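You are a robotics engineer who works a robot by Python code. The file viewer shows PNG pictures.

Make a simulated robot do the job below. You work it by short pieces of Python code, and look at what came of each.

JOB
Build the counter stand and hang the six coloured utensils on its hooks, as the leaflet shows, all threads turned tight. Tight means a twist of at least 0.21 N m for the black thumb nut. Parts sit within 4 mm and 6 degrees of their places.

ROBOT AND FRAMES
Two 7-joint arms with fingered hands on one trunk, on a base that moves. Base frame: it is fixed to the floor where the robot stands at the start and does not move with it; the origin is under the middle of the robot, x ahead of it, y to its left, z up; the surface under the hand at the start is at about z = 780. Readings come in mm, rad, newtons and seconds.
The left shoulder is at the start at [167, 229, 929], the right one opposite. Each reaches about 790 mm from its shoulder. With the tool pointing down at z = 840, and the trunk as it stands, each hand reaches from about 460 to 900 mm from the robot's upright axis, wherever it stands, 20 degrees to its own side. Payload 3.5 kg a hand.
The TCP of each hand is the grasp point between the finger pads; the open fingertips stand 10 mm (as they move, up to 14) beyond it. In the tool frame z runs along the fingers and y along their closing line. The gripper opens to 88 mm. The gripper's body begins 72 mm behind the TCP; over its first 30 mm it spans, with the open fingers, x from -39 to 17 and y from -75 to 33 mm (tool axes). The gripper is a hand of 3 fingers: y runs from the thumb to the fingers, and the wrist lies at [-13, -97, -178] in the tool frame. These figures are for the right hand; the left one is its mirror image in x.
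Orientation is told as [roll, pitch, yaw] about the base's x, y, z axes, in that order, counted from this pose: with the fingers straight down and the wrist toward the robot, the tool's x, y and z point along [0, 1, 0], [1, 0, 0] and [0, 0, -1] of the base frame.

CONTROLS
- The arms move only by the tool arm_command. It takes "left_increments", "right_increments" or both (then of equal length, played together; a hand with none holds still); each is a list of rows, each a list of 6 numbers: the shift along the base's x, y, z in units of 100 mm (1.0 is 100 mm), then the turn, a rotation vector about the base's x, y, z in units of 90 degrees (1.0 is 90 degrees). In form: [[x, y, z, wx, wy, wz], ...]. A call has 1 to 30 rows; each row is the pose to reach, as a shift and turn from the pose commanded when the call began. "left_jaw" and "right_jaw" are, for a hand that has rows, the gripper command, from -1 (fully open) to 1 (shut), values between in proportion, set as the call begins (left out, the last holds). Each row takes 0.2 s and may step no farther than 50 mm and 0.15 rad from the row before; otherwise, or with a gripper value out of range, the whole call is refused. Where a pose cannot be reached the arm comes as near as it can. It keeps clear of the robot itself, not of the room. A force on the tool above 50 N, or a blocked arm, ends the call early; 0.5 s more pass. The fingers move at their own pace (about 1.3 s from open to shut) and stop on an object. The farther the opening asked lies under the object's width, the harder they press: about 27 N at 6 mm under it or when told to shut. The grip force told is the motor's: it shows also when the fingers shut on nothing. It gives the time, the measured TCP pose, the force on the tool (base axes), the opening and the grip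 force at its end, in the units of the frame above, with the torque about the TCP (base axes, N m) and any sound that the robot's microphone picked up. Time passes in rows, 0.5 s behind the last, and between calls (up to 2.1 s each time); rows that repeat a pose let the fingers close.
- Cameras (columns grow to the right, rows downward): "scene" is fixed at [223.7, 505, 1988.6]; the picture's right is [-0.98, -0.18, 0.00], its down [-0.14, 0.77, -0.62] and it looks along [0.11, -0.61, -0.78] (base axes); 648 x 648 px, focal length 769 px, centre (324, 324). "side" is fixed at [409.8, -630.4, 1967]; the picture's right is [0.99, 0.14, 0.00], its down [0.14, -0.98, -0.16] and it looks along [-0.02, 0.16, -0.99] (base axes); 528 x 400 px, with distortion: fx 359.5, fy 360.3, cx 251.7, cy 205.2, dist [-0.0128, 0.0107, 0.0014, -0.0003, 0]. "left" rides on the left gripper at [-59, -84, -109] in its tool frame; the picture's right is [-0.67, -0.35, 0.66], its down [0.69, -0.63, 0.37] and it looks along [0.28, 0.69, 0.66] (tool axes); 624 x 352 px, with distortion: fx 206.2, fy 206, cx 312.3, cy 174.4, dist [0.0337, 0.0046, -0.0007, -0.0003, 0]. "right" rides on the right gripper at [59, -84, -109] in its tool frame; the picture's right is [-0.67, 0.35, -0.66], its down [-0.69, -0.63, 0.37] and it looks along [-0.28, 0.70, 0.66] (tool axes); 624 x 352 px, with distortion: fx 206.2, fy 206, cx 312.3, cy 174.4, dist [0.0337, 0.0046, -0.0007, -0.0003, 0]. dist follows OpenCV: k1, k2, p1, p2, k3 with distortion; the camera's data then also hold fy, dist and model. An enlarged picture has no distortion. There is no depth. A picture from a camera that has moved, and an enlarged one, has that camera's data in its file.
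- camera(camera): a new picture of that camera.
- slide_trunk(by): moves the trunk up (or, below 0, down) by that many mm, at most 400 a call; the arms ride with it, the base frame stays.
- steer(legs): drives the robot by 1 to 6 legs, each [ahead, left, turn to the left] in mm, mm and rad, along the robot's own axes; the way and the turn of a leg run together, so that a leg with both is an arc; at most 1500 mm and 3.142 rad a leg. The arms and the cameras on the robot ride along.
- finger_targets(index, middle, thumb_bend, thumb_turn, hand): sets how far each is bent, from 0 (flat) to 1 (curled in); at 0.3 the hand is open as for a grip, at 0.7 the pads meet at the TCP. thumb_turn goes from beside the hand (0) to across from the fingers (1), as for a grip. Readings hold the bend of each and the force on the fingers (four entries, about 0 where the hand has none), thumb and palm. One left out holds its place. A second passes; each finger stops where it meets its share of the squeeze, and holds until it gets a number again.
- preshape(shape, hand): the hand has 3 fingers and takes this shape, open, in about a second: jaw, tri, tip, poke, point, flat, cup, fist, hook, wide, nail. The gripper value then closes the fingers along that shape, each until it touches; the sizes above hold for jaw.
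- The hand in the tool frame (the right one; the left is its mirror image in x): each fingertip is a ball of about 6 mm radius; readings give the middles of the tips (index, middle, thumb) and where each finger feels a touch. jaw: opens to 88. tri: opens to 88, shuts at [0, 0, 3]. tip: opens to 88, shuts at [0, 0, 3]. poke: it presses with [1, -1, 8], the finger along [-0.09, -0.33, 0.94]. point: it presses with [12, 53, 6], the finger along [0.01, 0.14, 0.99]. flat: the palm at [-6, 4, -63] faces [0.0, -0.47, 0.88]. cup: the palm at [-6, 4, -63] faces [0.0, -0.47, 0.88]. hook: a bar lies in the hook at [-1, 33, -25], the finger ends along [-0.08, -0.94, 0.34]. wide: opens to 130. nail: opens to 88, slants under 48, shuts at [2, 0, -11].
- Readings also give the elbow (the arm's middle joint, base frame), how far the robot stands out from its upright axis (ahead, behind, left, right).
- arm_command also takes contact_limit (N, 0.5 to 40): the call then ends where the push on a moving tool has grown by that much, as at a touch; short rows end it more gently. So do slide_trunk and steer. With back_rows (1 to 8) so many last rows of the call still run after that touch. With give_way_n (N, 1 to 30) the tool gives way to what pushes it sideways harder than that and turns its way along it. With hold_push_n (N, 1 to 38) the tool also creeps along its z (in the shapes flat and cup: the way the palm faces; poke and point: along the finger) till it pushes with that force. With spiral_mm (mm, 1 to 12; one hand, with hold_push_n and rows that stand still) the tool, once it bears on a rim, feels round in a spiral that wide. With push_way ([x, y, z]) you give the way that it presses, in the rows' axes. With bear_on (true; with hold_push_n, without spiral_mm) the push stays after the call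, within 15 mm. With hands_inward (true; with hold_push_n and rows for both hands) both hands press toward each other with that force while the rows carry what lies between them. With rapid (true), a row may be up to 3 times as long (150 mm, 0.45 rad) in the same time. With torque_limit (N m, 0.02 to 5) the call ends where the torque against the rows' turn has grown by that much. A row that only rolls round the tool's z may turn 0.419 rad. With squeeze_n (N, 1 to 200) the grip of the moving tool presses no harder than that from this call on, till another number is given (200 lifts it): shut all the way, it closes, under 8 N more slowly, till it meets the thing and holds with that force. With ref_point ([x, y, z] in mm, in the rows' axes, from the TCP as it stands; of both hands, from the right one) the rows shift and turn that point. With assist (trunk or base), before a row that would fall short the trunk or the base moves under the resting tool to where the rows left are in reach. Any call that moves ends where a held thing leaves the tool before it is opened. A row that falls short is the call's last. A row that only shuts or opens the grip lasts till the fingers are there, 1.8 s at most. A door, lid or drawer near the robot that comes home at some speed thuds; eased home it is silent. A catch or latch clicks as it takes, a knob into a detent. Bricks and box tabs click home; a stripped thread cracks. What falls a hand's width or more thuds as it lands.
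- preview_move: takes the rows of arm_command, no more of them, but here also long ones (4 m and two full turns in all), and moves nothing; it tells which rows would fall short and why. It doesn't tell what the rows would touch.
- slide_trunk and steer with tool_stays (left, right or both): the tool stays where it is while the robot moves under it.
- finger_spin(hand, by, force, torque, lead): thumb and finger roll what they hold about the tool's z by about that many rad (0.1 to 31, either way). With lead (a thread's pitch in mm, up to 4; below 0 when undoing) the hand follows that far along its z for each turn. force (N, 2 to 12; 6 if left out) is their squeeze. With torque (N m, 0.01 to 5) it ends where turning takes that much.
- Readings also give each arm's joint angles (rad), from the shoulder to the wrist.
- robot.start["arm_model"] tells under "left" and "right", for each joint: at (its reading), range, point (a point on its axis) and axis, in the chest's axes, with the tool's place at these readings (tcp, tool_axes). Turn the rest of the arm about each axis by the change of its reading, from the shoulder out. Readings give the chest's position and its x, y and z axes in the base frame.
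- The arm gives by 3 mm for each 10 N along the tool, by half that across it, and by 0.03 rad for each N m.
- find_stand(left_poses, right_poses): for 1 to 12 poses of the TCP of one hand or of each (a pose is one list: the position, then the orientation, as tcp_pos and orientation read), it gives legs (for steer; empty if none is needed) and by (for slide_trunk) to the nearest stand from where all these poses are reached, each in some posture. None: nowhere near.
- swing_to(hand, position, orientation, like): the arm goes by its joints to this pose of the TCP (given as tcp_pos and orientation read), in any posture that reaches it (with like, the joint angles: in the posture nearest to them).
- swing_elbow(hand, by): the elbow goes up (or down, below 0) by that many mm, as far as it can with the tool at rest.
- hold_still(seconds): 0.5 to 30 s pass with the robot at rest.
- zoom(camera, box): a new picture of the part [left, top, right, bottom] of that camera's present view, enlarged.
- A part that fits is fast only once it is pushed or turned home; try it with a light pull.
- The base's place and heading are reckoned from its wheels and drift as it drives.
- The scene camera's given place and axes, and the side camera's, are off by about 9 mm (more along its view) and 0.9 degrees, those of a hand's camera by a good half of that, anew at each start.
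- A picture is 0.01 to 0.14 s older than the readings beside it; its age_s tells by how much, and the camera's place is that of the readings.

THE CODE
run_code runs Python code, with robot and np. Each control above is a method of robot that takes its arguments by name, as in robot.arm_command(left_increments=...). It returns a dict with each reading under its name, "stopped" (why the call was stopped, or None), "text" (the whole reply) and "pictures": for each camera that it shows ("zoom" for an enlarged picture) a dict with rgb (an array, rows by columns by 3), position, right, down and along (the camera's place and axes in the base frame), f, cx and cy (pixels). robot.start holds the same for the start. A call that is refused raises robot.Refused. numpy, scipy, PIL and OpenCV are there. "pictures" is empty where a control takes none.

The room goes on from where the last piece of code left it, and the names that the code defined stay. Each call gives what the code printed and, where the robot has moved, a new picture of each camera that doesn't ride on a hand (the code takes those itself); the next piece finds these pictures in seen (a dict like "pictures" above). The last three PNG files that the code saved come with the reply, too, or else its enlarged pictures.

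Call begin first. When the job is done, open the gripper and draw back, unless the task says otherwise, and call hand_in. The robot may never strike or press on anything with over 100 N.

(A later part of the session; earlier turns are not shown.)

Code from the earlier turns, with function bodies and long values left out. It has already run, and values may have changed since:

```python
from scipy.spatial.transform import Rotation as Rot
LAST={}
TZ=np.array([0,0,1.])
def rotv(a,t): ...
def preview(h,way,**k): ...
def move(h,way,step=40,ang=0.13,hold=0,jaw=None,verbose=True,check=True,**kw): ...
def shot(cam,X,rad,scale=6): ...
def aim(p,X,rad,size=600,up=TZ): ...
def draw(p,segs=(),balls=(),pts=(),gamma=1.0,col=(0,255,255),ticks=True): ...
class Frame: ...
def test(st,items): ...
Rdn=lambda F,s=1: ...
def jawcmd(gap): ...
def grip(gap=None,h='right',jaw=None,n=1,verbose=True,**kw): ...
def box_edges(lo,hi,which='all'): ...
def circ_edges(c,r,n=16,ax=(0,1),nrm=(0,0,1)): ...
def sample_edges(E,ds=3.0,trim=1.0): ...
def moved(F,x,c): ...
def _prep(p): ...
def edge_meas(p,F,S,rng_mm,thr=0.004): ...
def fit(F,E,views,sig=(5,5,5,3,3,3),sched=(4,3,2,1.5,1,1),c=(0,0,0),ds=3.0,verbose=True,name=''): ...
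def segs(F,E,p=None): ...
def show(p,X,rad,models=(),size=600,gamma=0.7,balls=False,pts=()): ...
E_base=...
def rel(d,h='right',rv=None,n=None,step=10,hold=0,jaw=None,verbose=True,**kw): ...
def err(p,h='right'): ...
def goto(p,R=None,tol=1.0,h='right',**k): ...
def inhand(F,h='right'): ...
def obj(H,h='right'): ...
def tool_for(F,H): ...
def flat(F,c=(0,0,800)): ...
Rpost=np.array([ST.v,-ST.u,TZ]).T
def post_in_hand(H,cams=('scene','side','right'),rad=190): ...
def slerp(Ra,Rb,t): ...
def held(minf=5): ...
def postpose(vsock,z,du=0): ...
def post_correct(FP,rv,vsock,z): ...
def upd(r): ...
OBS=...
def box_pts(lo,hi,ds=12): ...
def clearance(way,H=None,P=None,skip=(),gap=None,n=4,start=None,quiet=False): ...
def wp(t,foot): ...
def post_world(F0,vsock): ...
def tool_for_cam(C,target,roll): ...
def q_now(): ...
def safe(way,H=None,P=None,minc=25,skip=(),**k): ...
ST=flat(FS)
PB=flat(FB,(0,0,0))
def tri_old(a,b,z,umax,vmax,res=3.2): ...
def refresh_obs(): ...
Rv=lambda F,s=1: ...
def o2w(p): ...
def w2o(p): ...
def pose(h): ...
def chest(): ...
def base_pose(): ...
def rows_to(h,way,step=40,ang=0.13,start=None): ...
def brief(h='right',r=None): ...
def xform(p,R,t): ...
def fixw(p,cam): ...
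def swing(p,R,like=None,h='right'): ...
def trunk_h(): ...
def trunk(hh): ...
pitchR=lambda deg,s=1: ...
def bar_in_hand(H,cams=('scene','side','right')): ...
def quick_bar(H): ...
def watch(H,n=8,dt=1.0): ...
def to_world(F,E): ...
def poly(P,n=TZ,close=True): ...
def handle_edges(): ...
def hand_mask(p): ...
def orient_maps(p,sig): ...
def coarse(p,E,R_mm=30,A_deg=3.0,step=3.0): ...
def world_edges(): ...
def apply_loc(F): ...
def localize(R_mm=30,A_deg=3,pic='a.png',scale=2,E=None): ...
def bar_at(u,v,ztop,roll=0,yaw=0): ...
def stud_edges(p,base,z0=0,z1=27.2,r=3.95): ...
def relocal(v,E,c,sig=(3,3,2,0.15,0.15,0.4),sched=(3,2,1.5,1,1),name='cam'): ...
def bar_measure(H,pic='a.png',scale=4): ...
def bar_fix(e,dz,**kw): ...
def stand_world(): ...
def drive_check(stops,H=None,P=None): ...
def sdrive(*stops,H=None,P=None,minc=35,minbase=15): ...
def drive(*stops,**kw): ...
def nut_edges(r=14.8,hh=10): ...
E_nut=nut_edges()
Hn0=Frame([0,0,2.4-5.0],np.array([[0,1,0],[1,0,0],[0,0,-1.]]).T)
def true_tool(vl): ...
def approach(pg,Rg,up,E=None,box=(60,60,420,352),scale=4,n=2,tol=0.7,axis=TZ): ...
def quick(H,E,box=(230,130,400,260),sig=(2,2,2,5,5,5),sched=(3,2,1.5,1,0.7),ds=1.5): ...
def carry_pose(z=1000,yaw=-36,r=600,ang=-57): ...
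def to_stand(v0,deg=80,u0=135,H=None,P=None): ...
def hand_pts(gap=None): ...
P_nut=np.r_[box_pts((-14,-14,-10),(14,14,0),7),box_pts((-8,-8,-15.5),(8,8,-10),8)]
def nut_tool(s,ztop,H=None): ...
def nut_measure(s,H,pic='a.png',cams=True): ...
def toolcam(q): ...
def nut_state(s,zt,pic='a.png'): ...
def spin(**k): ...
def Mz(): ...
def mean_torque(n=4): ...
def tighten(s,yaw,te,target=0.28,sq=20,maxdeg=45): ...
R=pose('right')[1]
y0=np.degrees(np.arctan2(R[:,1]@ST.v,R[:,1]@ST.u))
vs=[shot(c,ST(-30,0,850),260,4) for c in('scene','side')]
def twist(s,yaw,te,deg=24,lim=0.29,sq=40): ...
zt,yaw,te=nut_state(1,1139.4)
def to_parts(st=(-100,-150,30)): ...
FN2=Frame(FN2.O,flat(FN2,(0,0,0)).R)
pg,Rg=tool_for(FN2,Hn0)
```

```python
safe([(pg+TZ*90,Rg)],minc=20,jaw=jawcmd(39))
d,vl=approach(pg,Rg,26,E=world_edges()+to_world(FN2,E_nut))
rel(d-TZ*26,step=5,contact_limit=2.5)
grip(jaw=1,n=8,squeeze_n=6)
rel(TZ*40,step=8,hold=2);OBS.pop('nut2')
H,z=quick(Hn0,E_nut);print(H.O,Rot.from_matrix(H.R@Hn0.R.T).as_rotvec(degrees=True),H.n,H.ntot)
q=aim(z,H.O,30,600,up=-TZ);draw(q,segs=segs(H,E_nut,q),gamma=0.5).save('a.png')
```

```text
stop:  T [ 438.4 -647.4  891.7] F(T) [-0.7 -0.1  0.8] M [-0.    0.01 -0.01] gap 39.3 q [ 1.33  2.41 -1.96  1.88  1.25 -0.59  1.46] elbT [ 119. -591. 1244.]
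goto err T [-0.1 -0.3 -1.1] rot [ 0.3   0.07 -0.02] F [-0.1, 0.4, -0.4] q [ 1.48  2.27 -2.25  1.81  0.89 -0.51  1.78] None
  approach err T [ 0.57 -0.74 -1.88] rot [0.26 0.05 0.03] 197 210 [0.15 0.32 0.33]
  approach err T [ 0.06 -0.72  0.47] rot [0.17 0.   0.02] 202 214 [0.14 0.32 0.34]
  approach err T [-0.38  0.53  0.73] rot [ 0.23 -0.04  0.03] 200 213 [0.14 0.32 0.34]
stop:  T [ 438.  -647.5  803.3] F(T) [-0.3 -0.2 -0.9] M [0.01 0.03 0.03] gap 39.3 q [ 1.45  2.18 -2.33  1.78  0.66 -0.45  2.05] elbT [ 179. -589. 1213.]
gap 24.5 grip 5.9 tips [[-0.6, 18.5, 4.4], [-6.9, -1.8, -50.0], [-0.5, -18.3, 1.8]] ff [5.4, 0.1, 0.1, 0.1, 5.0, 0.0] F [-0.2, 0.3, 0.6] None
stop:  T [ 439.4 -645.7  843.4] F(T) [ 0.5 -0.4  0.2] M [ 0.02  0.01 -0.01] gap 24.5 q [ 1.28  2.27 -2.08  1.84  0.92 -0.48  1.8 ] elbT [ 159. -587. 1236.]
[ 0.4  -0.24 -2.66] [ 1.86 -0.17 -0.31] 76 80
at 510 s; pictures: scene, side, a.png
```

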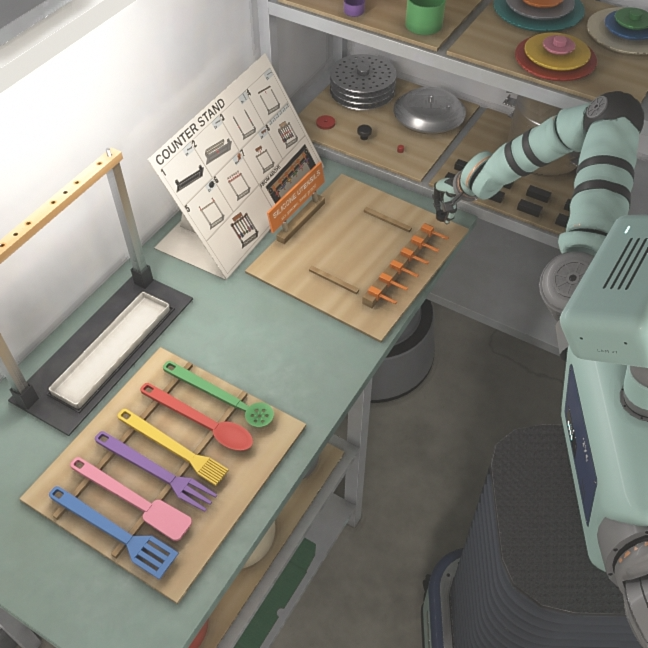

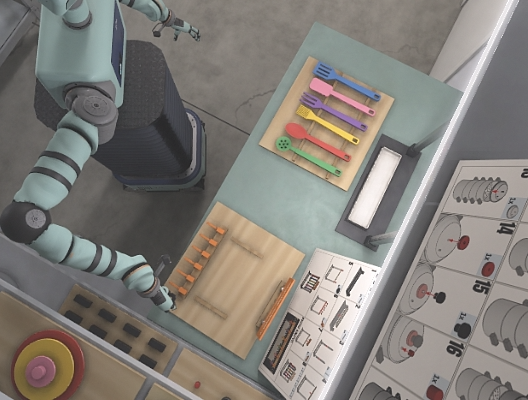

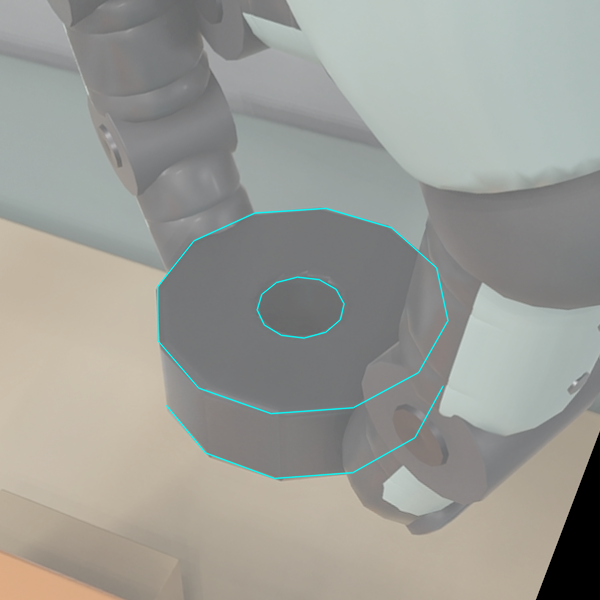

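```python
p,R=pose('right')
safe([(p+TZ*50,None),carry_pose()],minc=5,hold=1);held(3)
to_stand(-280,70,105);held(3)
Hc=Frame(H.O.copy(),Hn0.R);pg,Rg=nut_tool(-1,1163.5)
safe([(ST(-130,-160,1165),Rg),(pg-ST.u*40+TZ*3,Rg)],Hc,P_nut,minc=8,hold=1,step=30)
localize(R_mm=12,A_deg=1,pic=None)
print(preview('right',[(pg,Rg),(pg-TZ*22,Rg),(None,rotv(TZ,0.6)@Rg),(None,rotv(TZ,-0.6)@Rg)]))
move('right',[(pg,Rg)],step=10,hold=2)
e,H,Fn,vl=nut_measure(-1,H)
```

```text
stop:  T [ 430.4 -428.8  999. ] F(T) [ 0.2 -0.2 -0.5] M [ 0.    0.   -0.02] gap 24.5 q [ 1.09  2.51 -1.22  2.36  1.59 -0.85  1.37] elbT [ 103. -559. 1292.]
   ff [5.1, 0.0, 0.0, 0.0, 5.2, 0.0] [[-0.6, 18.5, 4.4], [-6.9, -1.8, -50.0], [0.6, -19.7, 1.9]] 24.5 OK
drive clearance [('base/table', 96), ('rack', 121), ('hooks', 166), ('rail', 178)]
drive None [  38.  -275.6   70.8] [362.0, 258.0, 460.0, 542.0]
localize: peak 2.2, inliers 1543/2012, dz 0.7, sd [0.06 0.05 0.01] hand moved by [-4.  -1.2  0. ] turn 0.31 base [  34.7 -280.    69.9]
drive clearance [('base/table', 25), ('postR', 166), ('top', 166), ('utensils', 188)]
drive None [ 106.4 -279.5   70.3] [363.0, 265.0, 461.0, 541.0]
   ff [5.0, 0.0, 0.0, 0.0, 5.0, 0.0] [[-0.6, 18.5, 4.4], [-6.9, -1.8, -50.0], [0.6, -19.7, 1.9]] 24.4 OK
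stop:  T [ 866.9 -190.1 1165. ] F(T) [ 0.1 -0.2 -0.5] M [-0.   -0.02 -0.02] gap 24.4 q [ 1.11  2.24 -0.86  1.46  2.06 -1.66  1.4 ] elbT [ 584. -411. 1266.]
localize: peak 4.0, inliers 987/1317, dz 1.2, sd [0.05 0.07 0.02] hand moved by [-2.6 -0.6 -0. ] turn -0.14 base [ 103.4 -278.2   70.2]
every row is in reach
right fingertips at the last pose, as now bent (base frame): [[802.0, -498.0, 1131.0], [784.0, -487.0, 1185.0], [781.0, -468.0, 1133.0]]
stop:  T [ 909.1 -192.5 1157. ] F(T) [-0.  -0.8  0.1] M [-0.    0.01  0.04] gap 24.4 q [ 1.1   2.11 -0.82  1.24  1.98 -1.68  1.29] elbT [ 604. -386. 1248.]
t 522.5 hub over stud [ 0.96 -0.72  7.  ] lean [2.6 0.4] tool over stud [ 1.77 -1.08 19.79] in hand [ 0.47 -0.11 -2.69] 73 / 80 cam 834 / 974 [0.11 0.14 0.2 ]
at 522 s; pictures: scene, side, a.png
```

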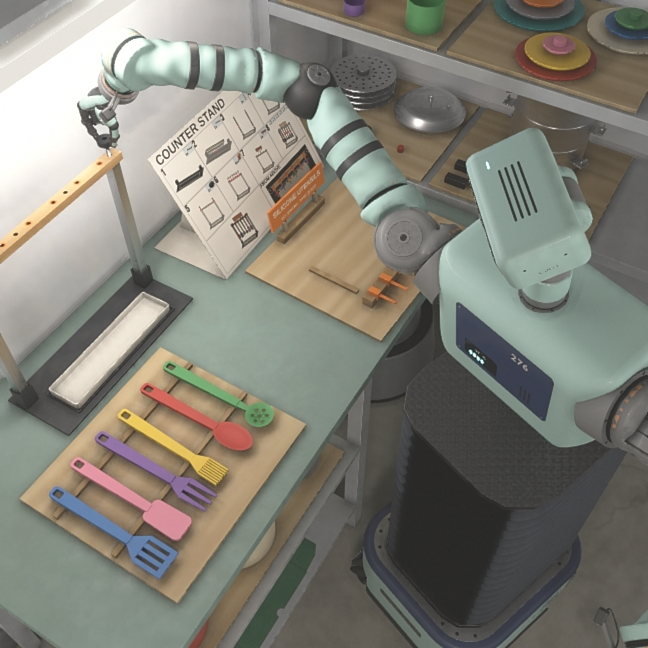

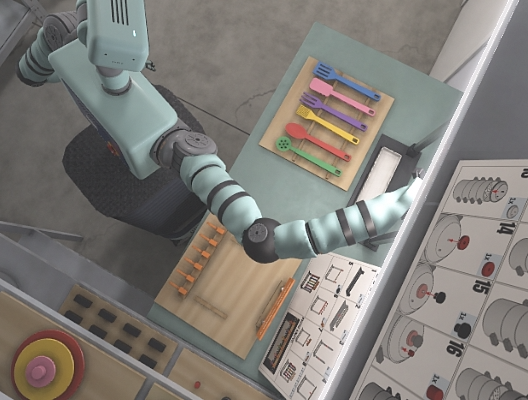

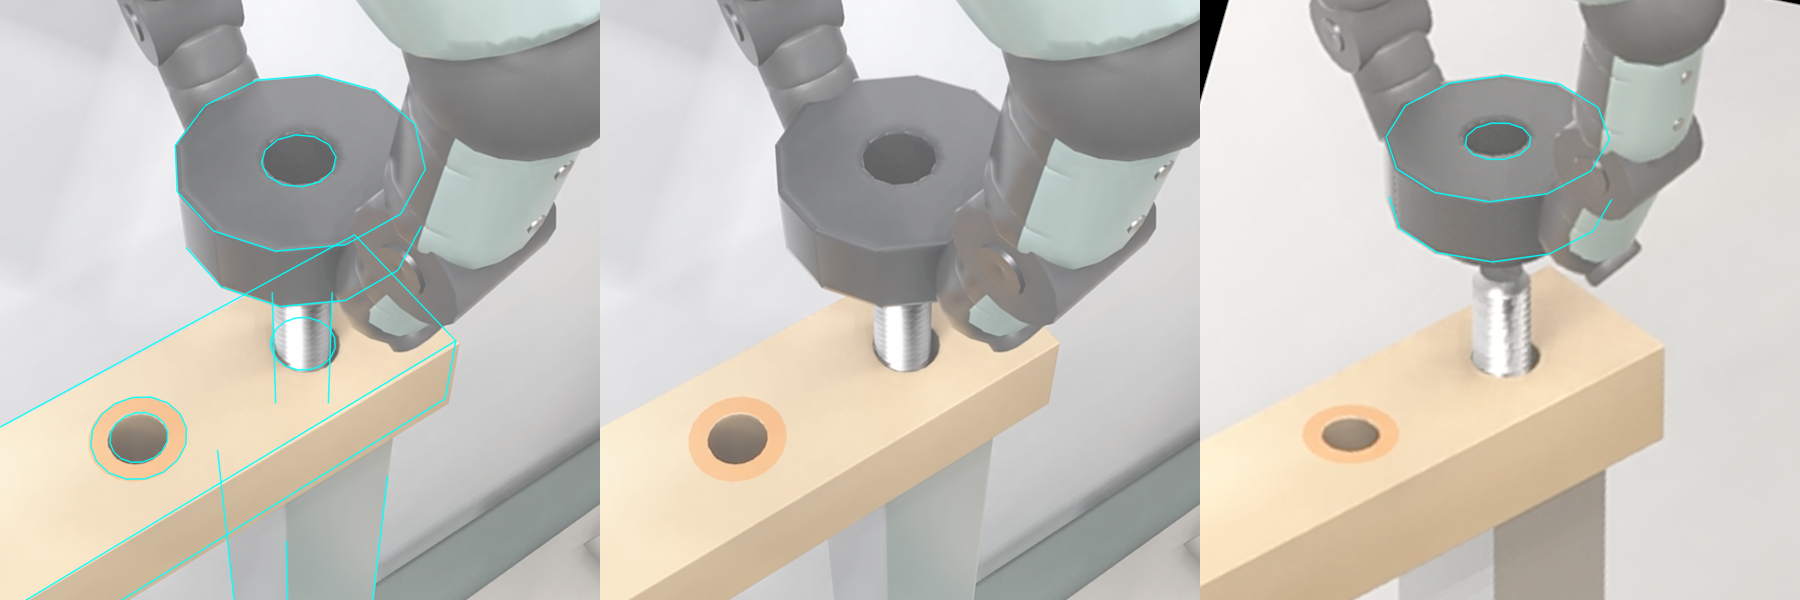

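```python
import time, inspect
print(e); brief()
```

```text
[ 0.96 -0.72  7.  ]
stop:  T [ 909.1 -192.5 1157. ] F(T) [-0.  -0.8  0.1] M [-0.    0.01  0.04] gap 24.4 q [ 1.1   2.11 -0.82  1.24  1.98 -1.68  1.29] elbT [ 604. -386. 1248.]
at 522 s; pictures: none, as the robot has not moved
```

```python
s=-1
for i in range(3):
    rel(ST.R@np.array([-e[0],-e[1],2.5-e[2]]),n=1,hold=1)
    e,H,Fn,vl=nut_measure(-1,H,pic='a.png')
    if np.hypot(e[0],e[1])<0.6: break
print(e)
```

```text
stop:  T [ 907.3 -192.4 1152.8] F(T) [ 0.7  0.4 -0.4] M [-0.04 -0.01 -0.03] gap 24.4 q [ 1.09  2.12 -0.84  1.25  1.99 -1.65  1.3 ] elbT [ 606. -391. 1247.]
t 522.9 hub over stud [-0.05 -0.2   2.47] lean [2.8 0.6] tool over stud [ 0.78 -0.51 15.29] in hand [ 0.44 -0.07 -2.67] 76 / 80 cam 835 / 974 [0.11 0.14 0.2 ]
[-0.05 -0.2   2.47]
at 523 s; pictures: scene, side, a.png
```

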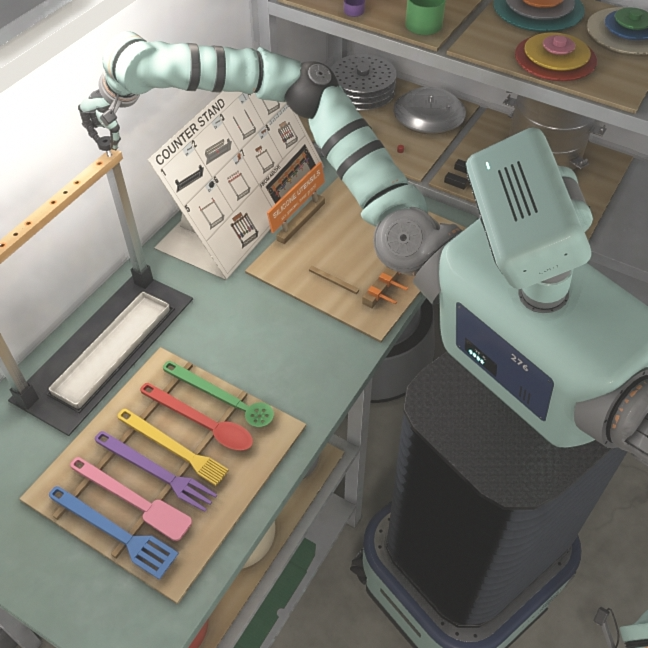

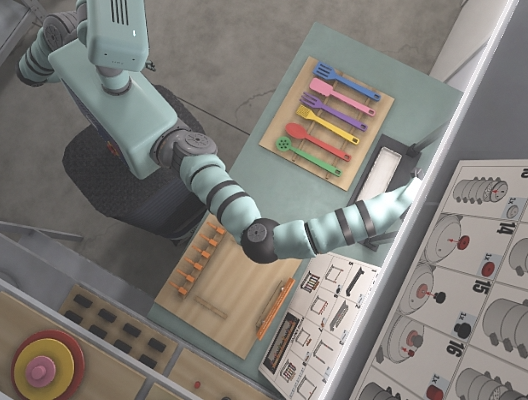

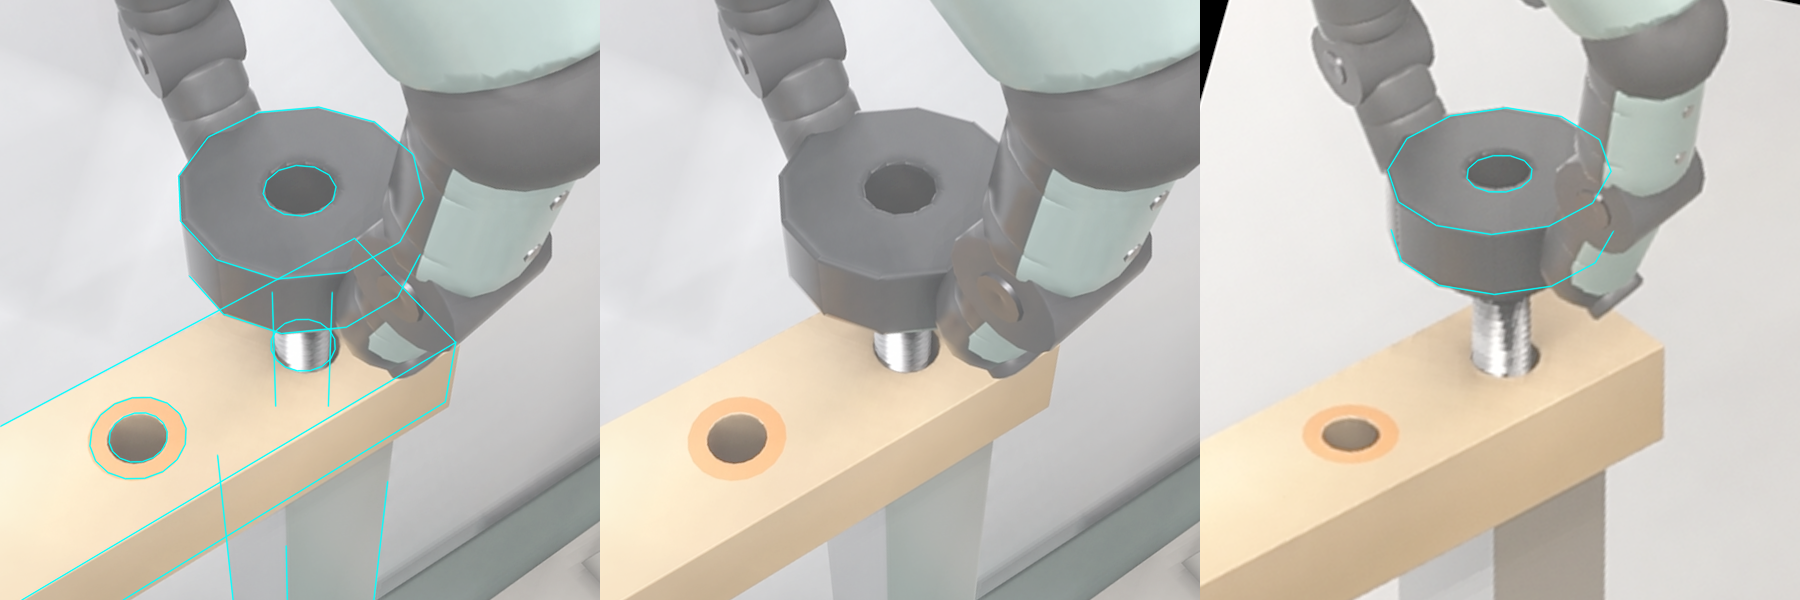

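```python
p,R=pose('right')
rel(np.zeros(3),rv=-ST.v*1.8,n=1,hold=1,ref_point=Fn(0,0,-15.5)-true_tool(vl)[0])
e,H,Fn,vl=nut_measure(-1,H,pic=None)
if np.hypot(e[0],e[1])>0.6:
    rel(ST.R@np.array([-e[0],-e[1],0]),n=1,hold=1)
    e,H,Fn,vl=nut_measure(-1,H,pic=None)
if np.hypot(e[0],e[1])<0.9:
    r=rel(-TZ*(e[2]+11.5),step=0.8,contact_limit=1.5)
    print(r['stopped'])
    e,H,Fn,vl=nut_measure(-1,H,pic='a.png')
```

```text
stop:  T [ 907.  -192.  1152.7] F(T) [-0.5  1.   0.1] M [0.01 0.   0.  ] gap 24.4 q [ 1.09  2.14 -0.86  1.29  1.97 -1.6   1.31] elbT [ 602. -392. 1252.]
t 523.7 hub over stud [0.   0.25 2.4 ] lean [1.2 0.2] tool over stud [ 0.46 -0.14 15.22] in hand [ 0.45 -0.06 -2.68] 75 / 80 cam 818 / 938 [0.11 0.14 0.2 ]
stop: stopped in row 14 (right hand): the force on the tool changed by as mu T [ 906.3 -191.5 1142.1] F(T) [ 0.2  0.4 -0.4] M [ 0.   -0.01  0.02] gap 24.4 q [ 1.09  2.15 -0.89  1.32  1.96 -1.56  1.31] elbT [ 600. -396. 1252.]
stopped in row 14 (right hand): the force on the tool changed by as much as was asked; the commanded pose now lies on the row's line, as far along as the tool got
t 527.0 hub over stud [-0.13  0.1  -8.02] lean [0.9 0.5] tool over stud [ 0.34 -0.23  4.98] in hand [ 0.46 -0.16 -2.51] 73 / 80 cam 847 / 914 [0.12 0.14 0.19]
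at 527 s; pictures: scene, side, a.png
```

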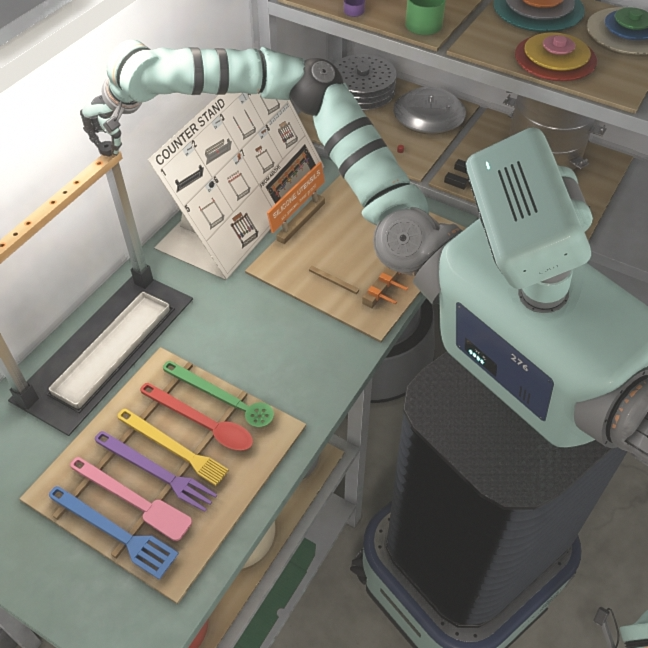

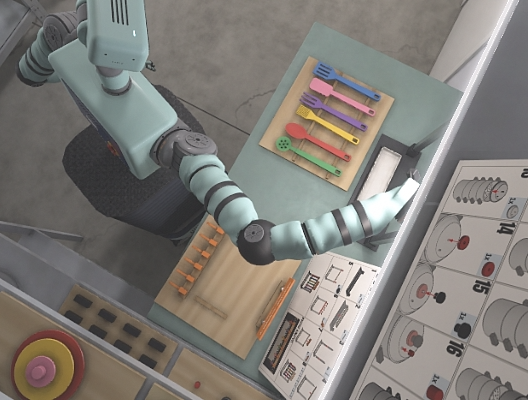

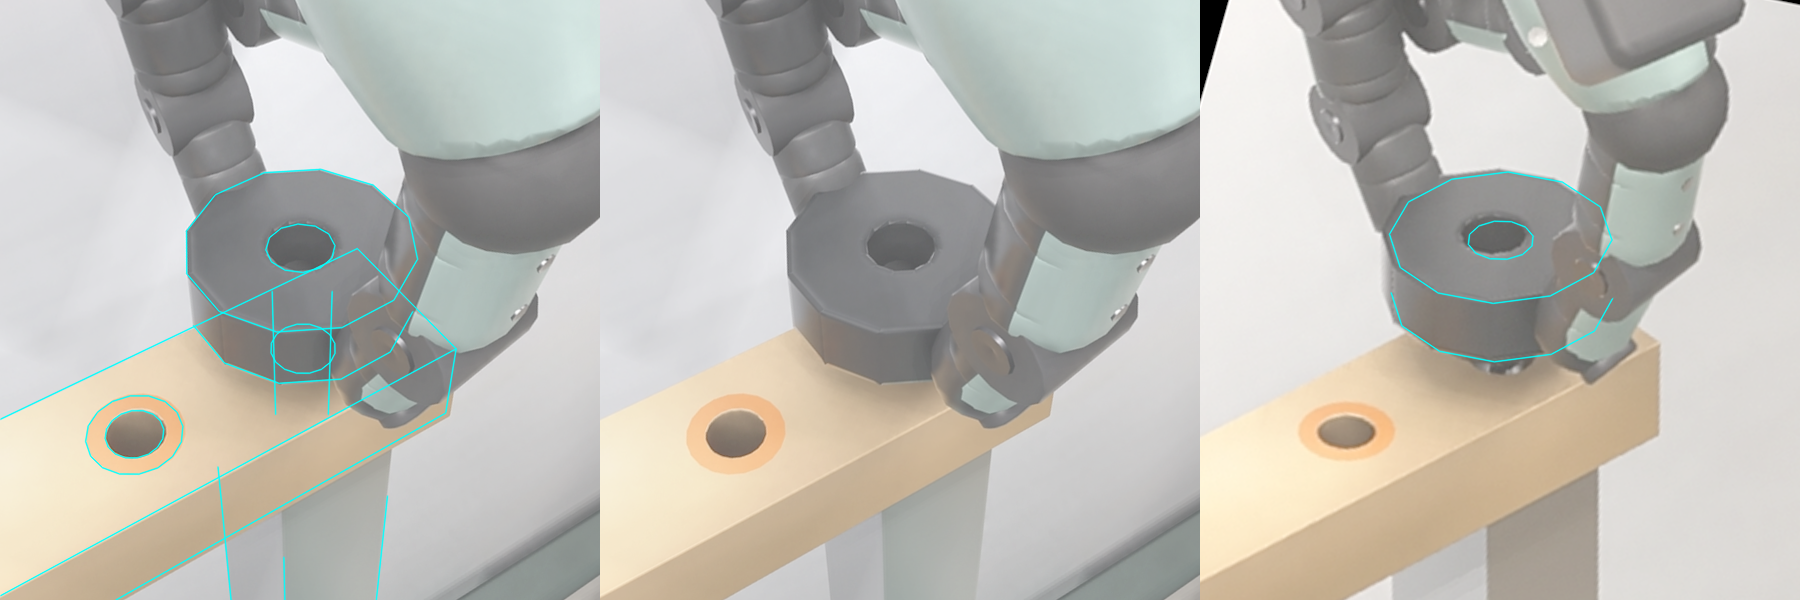

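```python
r=rel(-TZ*3.0,step=0.6,contact_limit=2.2)
print(r['stopped'])
e,H,Fn,vl=nut_measure(-1,H,pic='a.png')
print(ST.inv(Fn.O))
```

```text
stop: stopped in row 5 (right hand): the force on the tool changed by as muc T [ 907.2 -191.6 1142. ] F(T) [-0.6  0.5  1.4] M [ 0.04 -0.02  0.02] gap 24.4 q [ 1.08  2.15 -0.9   1.32  1.96 -1.55  1.31] elbT [ 601. -395. 1255.]
stopped in row 5 (right hand): the force on the tool changed by as much as was asked; the commanded pose now lies on the row's line, as far along as the tool got
t 528.6 hub over stud [-0.08 -0.19 -8.2 ] lean [0.8 0.7] tool over stud [ 0.12 -0.34  4.56] in hand [ 0.35  0.09 -2.74] 73 / 80 cam 831 / 918 [0.11 0.14 0.2 ]
[  -0.26 -171.49 1146.  ]
at 529 s; pictures: scene, side, a.png
```

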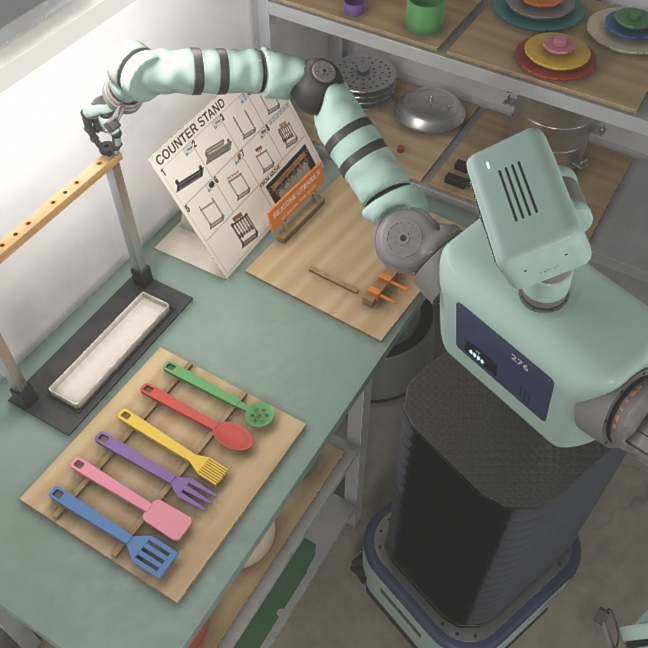

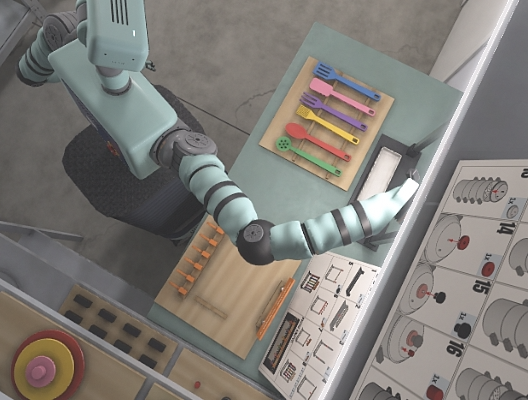

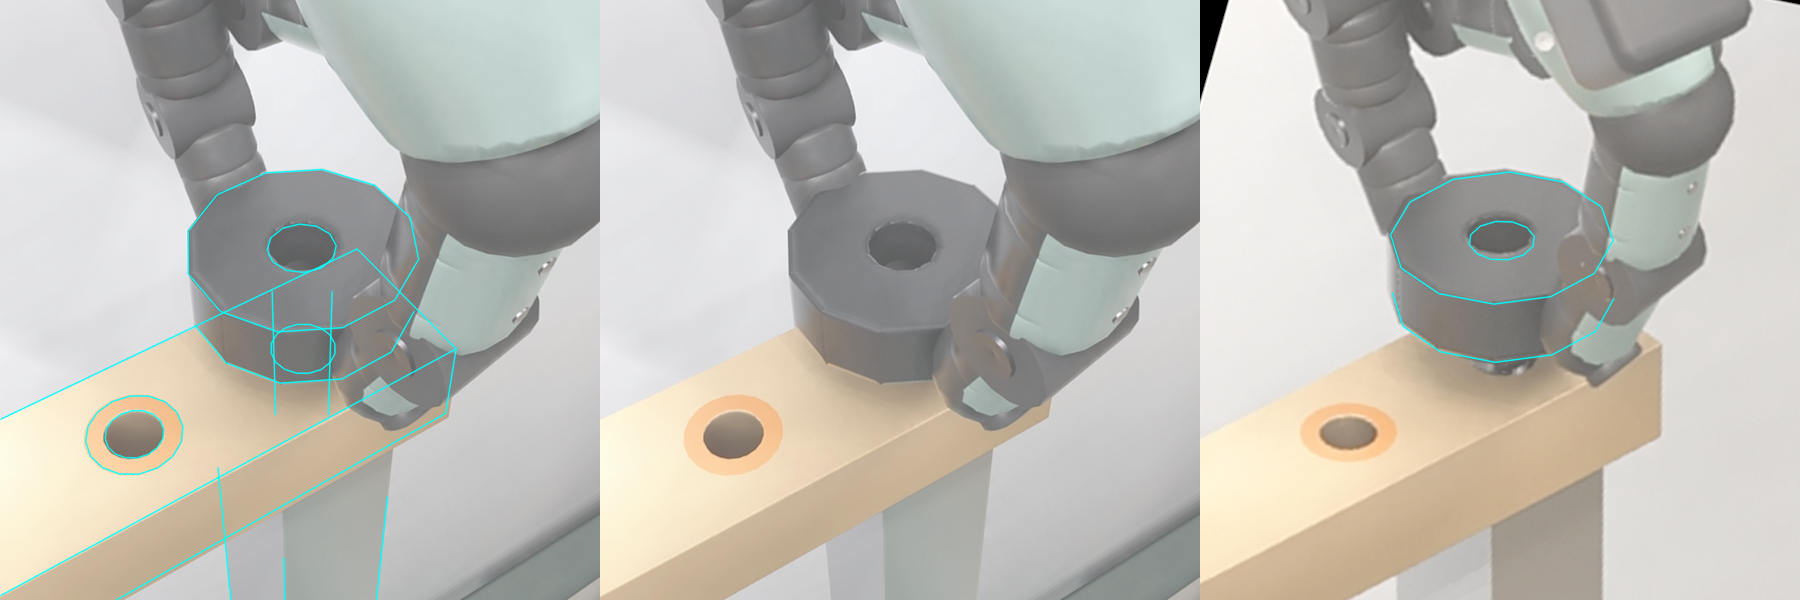

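```python
grip(33,n=3)
zt,yaw,te=nut_state(s,1146,pic=None)
R=pose('right')[1]
y0=np.degrees(np.arctan2(R[:,1]@ST.v,R[:,1]@ST.u));print('tool yaw',y0,'tool z',ST.R.T@R[:,2])
ax=np.cross(R[:,2],-TZ)
rel(ST.R@np.array([-te[0],-te[1],-2.4-te[2]]),rv=np.degrees(ax),hold=1)
zt,yaw,te=nut_state(s,zt,pic=None)
spin(by=6.28,lead=1.25,force=5,torque=0.1)
zt,yaw,te=nut_state(s,zt-1.3)
```

```text
gap 32.5 grip 0.0 tips [[1.1, 22.3, 4.3], [-8.2, -3.6, -39.3], [0.6, -23.1, 1.6]] ff [0.0, 0.0, 0.0, 0.0, 0.0, 0.0] F [0.1, -0.5, 0.5] None
t 530.2 nut top [   0.01    0.02 1146.13] gap to bar 5.43 flat at 3.4 78 / 80 tool [ 0.52 -0.08 -3.02] base seen [-0.28  0.64  0.68  0.02 -0.04  0.23] 809 / 915
tool yaw -0.3219154895899738 tool z [ 0.03 -0.   -1.  ]
stop:  T [ 907.2 -192.  1141.8] F(T) [ 0.2  0.5 -0.5] M [-0.03 -0.01 -0.01] gap 32.4 q [ 1.08  2.14 -0.88  1.29  1.98 -1.58  1.3 ] elbT [ 601. -391. 1251.]
t 531.0 nut top [   0.01    0.02 1146.19] gap to bar 5.49 flat at 1.1 79 / 80 tool [ 0.32 -0.52 -2.81] base seen [-1.08 -0.02  0.86 -0.   -0.1   0.12] 821 / 946
{'stopped': None, 'time_s': 553.5, 'fingers rolled': 6.248, 'strokes': 10} [-0.02, 0.01, -0.01] 30.7
t 553.5 nut top [  -0.02    0.04 1144.04] gap to bar 3.34 flat at 3.5 77 / 80 tool [ 0.13 -0.51 -1.51] base seen [-0.64  0.7   2.08 -0.06 -0.08  0.22] 792 / 945
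at 554 s; pictures: scene, side, a.png
```

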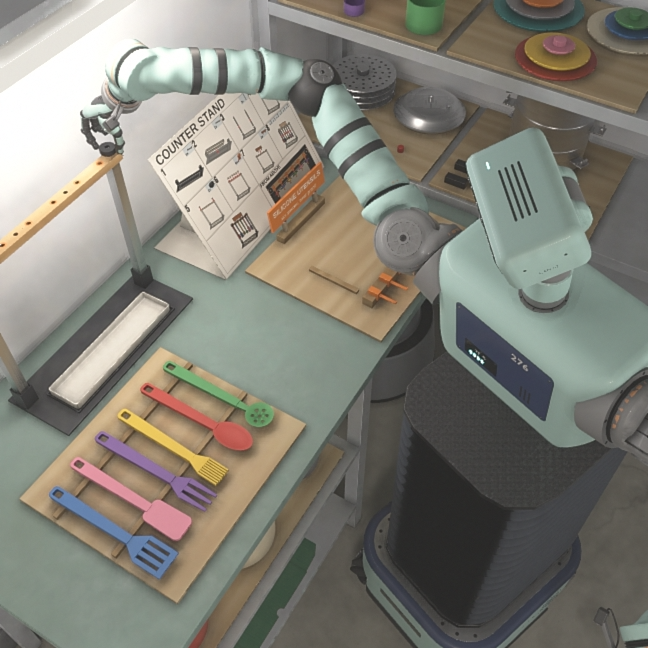

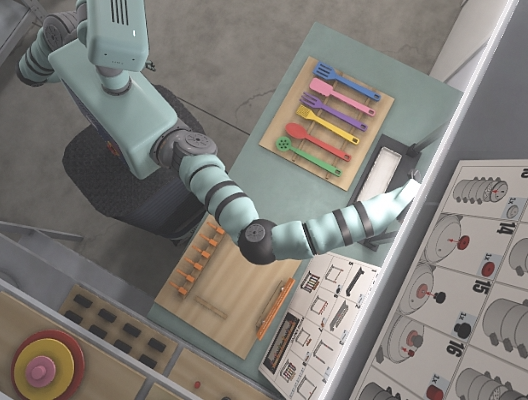

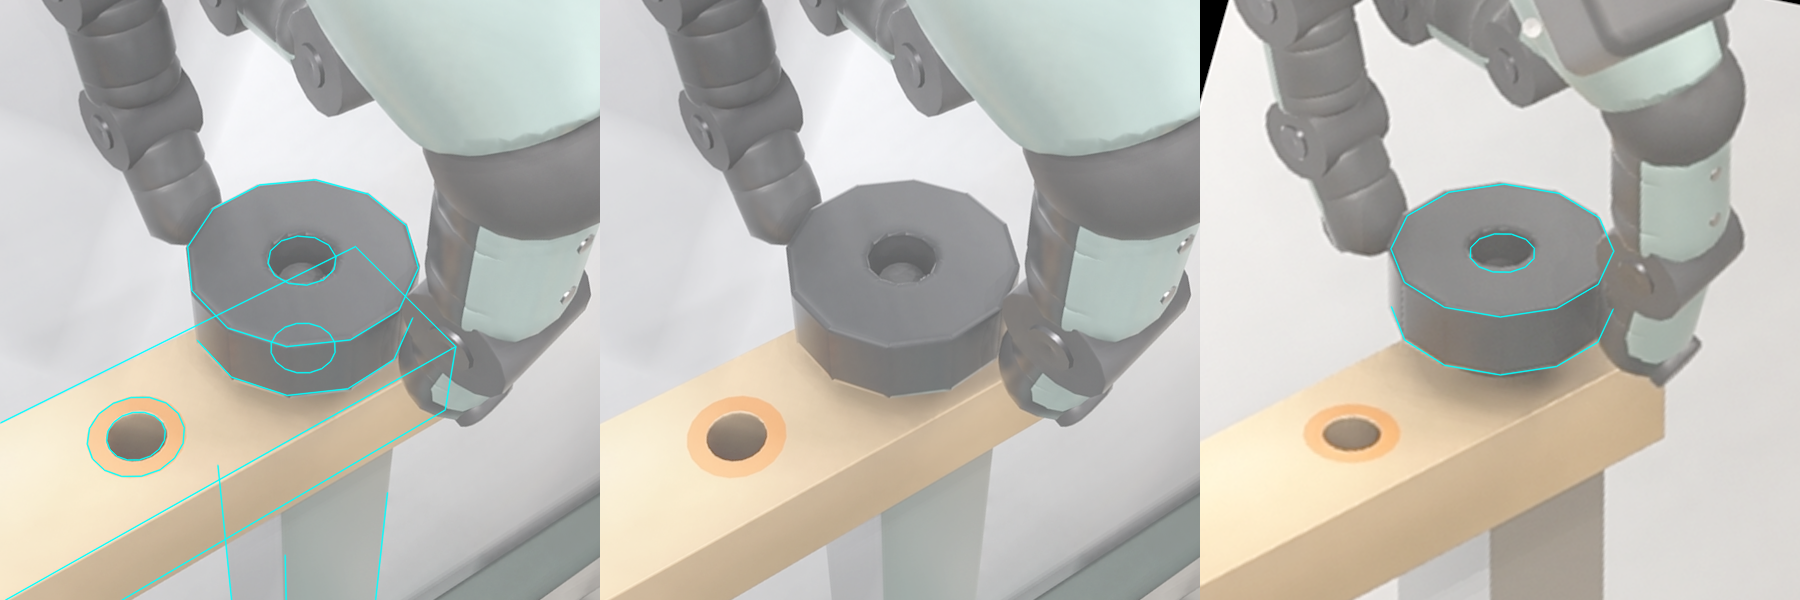

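```python
rel(ST.R@np.array([-te[0],-te[1],-2.4-te[2]]),n=1,hold=1)
r=spin(by=9,lead=1.75,force=5,torque=0.08)
zt,yaw,te=nut_state(s,zt-2.6)
```

```text
stop:  T [ 906.6 -192.4 1140.5] F(T) [ 0.8 -0.1  0.3] M [0.03 0.03 0.04] gap 33.0 q [ 1.08  2.14 -0.89  1.3   1.98 -1.58  1.3 ] elbT [ 601. -392. 1250.]
{'stopped': None, 'time_s': 586.4, 'fingers rolled': 9.006, 'strokes': 15} [0.0, -0.02, -0.01] 26.8
t 586.4 nut top [  -0.05   -0.06 1141.31] gap to bar 0.61 flat at 2.0 77 / 80 tool [-0.43  0.13 -2.26] base seen [-0.31  0.03  0.88 -0.03 -0.03  0.1 ] 814 / 937
at 587 s; pictures: scene, side, a.png
```

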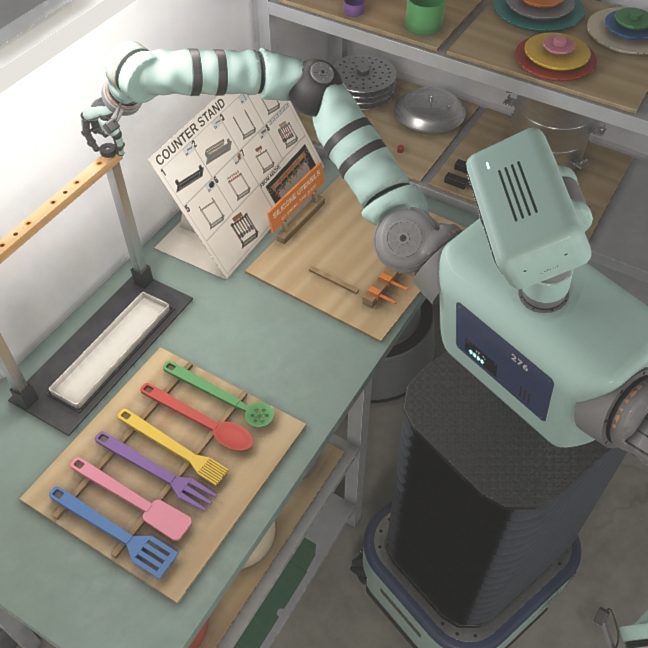

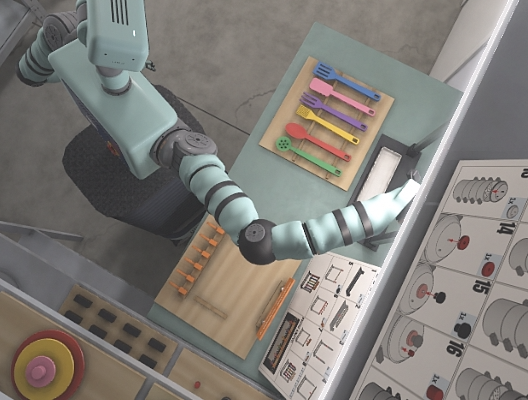

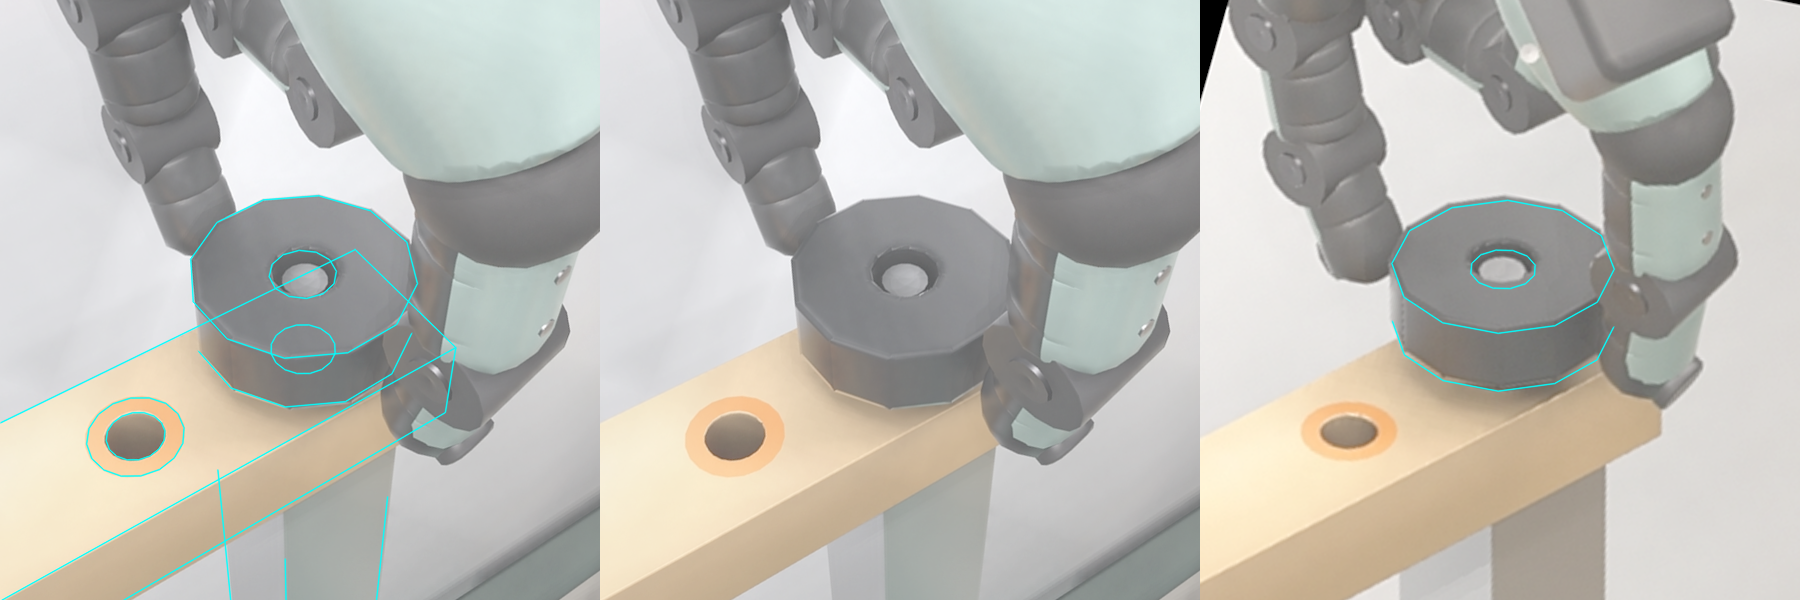

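```python
r=spin(by=6,lead=1.5,force=6,torque=0.08)
zt,yaw,te=nut_state(s,zt-1.2)
```

```text
{'stopped': 'the twist at the wrist rose to the torque asked for', 'time_s': 601.3, 'fingers rolled': 4.171, 'strokes': 6} [-0.01, -0.03, 0.02] 33.6
t 601.3 nut top [  -0.      0.01 1140.4 ] gap to bar -0.30 flat at 4.9 78 / 80 tool [-0.08  0.29 -2.2 ] base seen [-0.95  0.07  0.88 -0.   -0.    0.05] 841 / 934
at 601 s; pictures: scene, side, a.png
```

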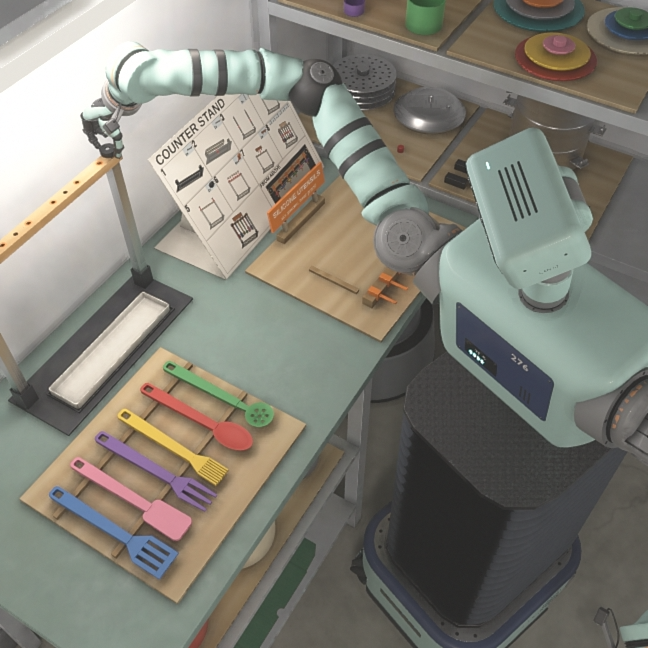

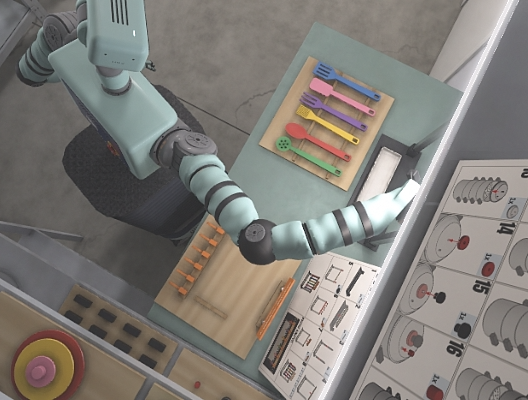

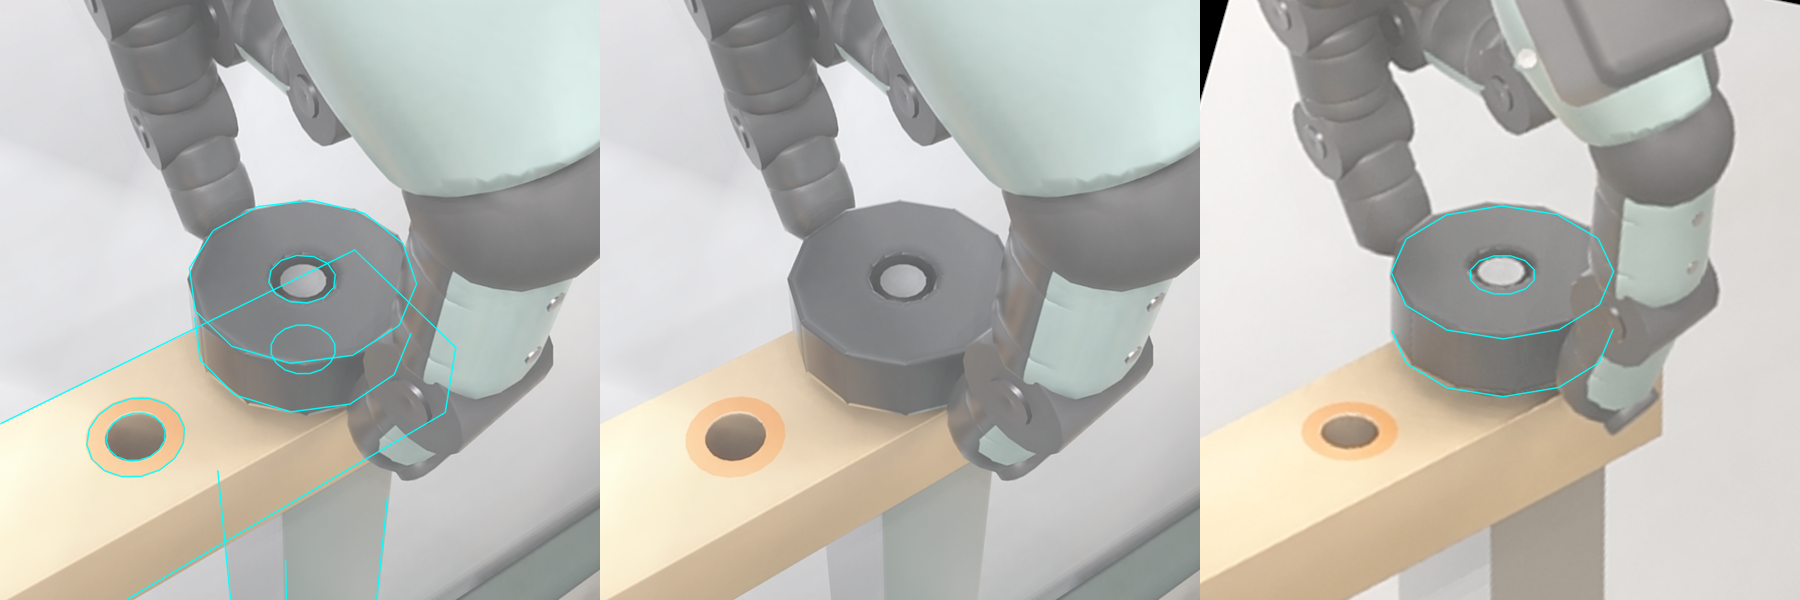

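```python
grip(39,n=3)
print(E_nut[:3], len(E_nut))
zt,yaw,te=nut_state(s,zt)
```

```text
gap 38.7 grip 0.2 tips [[-0.1, 24.8, 3.9], [-7.3, -2.9, -40.1], [0.0, -25.6, 2.2]] ff [0.0, 0.0, 0.0, 0.1, 0.0, 0.0] F [-0.2, -0.4, -0.2] None
[(array([14.3 ,  3.83, -0.4 ]), array([10.47, 10.47, -0.4 ]), array([0., 0., 1.]), array([0., 0., 1.])), (array([ 14.3 ,   3.83, -10.  ]), array([ 10.47,  10.47, -10.  ]), array([0.87, 0.5 , 0.  ]), array([0.87, 0.5 , 0.  ])), (array([10.47, 10.47, -0.4 ]), array([ 3.83, 14.3 , -0.4 ]), array([0., 0., 1.]), array([0., 0., 1.]))] 36
t 602.2 nut top [  -0.03    0.03 1140.28] gap to bar -0.42 flat at 10.9 81 / 84 tool [-0.12  0.38 -2.08] base seen [-0.95 -0.03  0.87  0.01 -0.01  0.06] 838 / 932
at 602 s; pictures: scene, side, a.png
```

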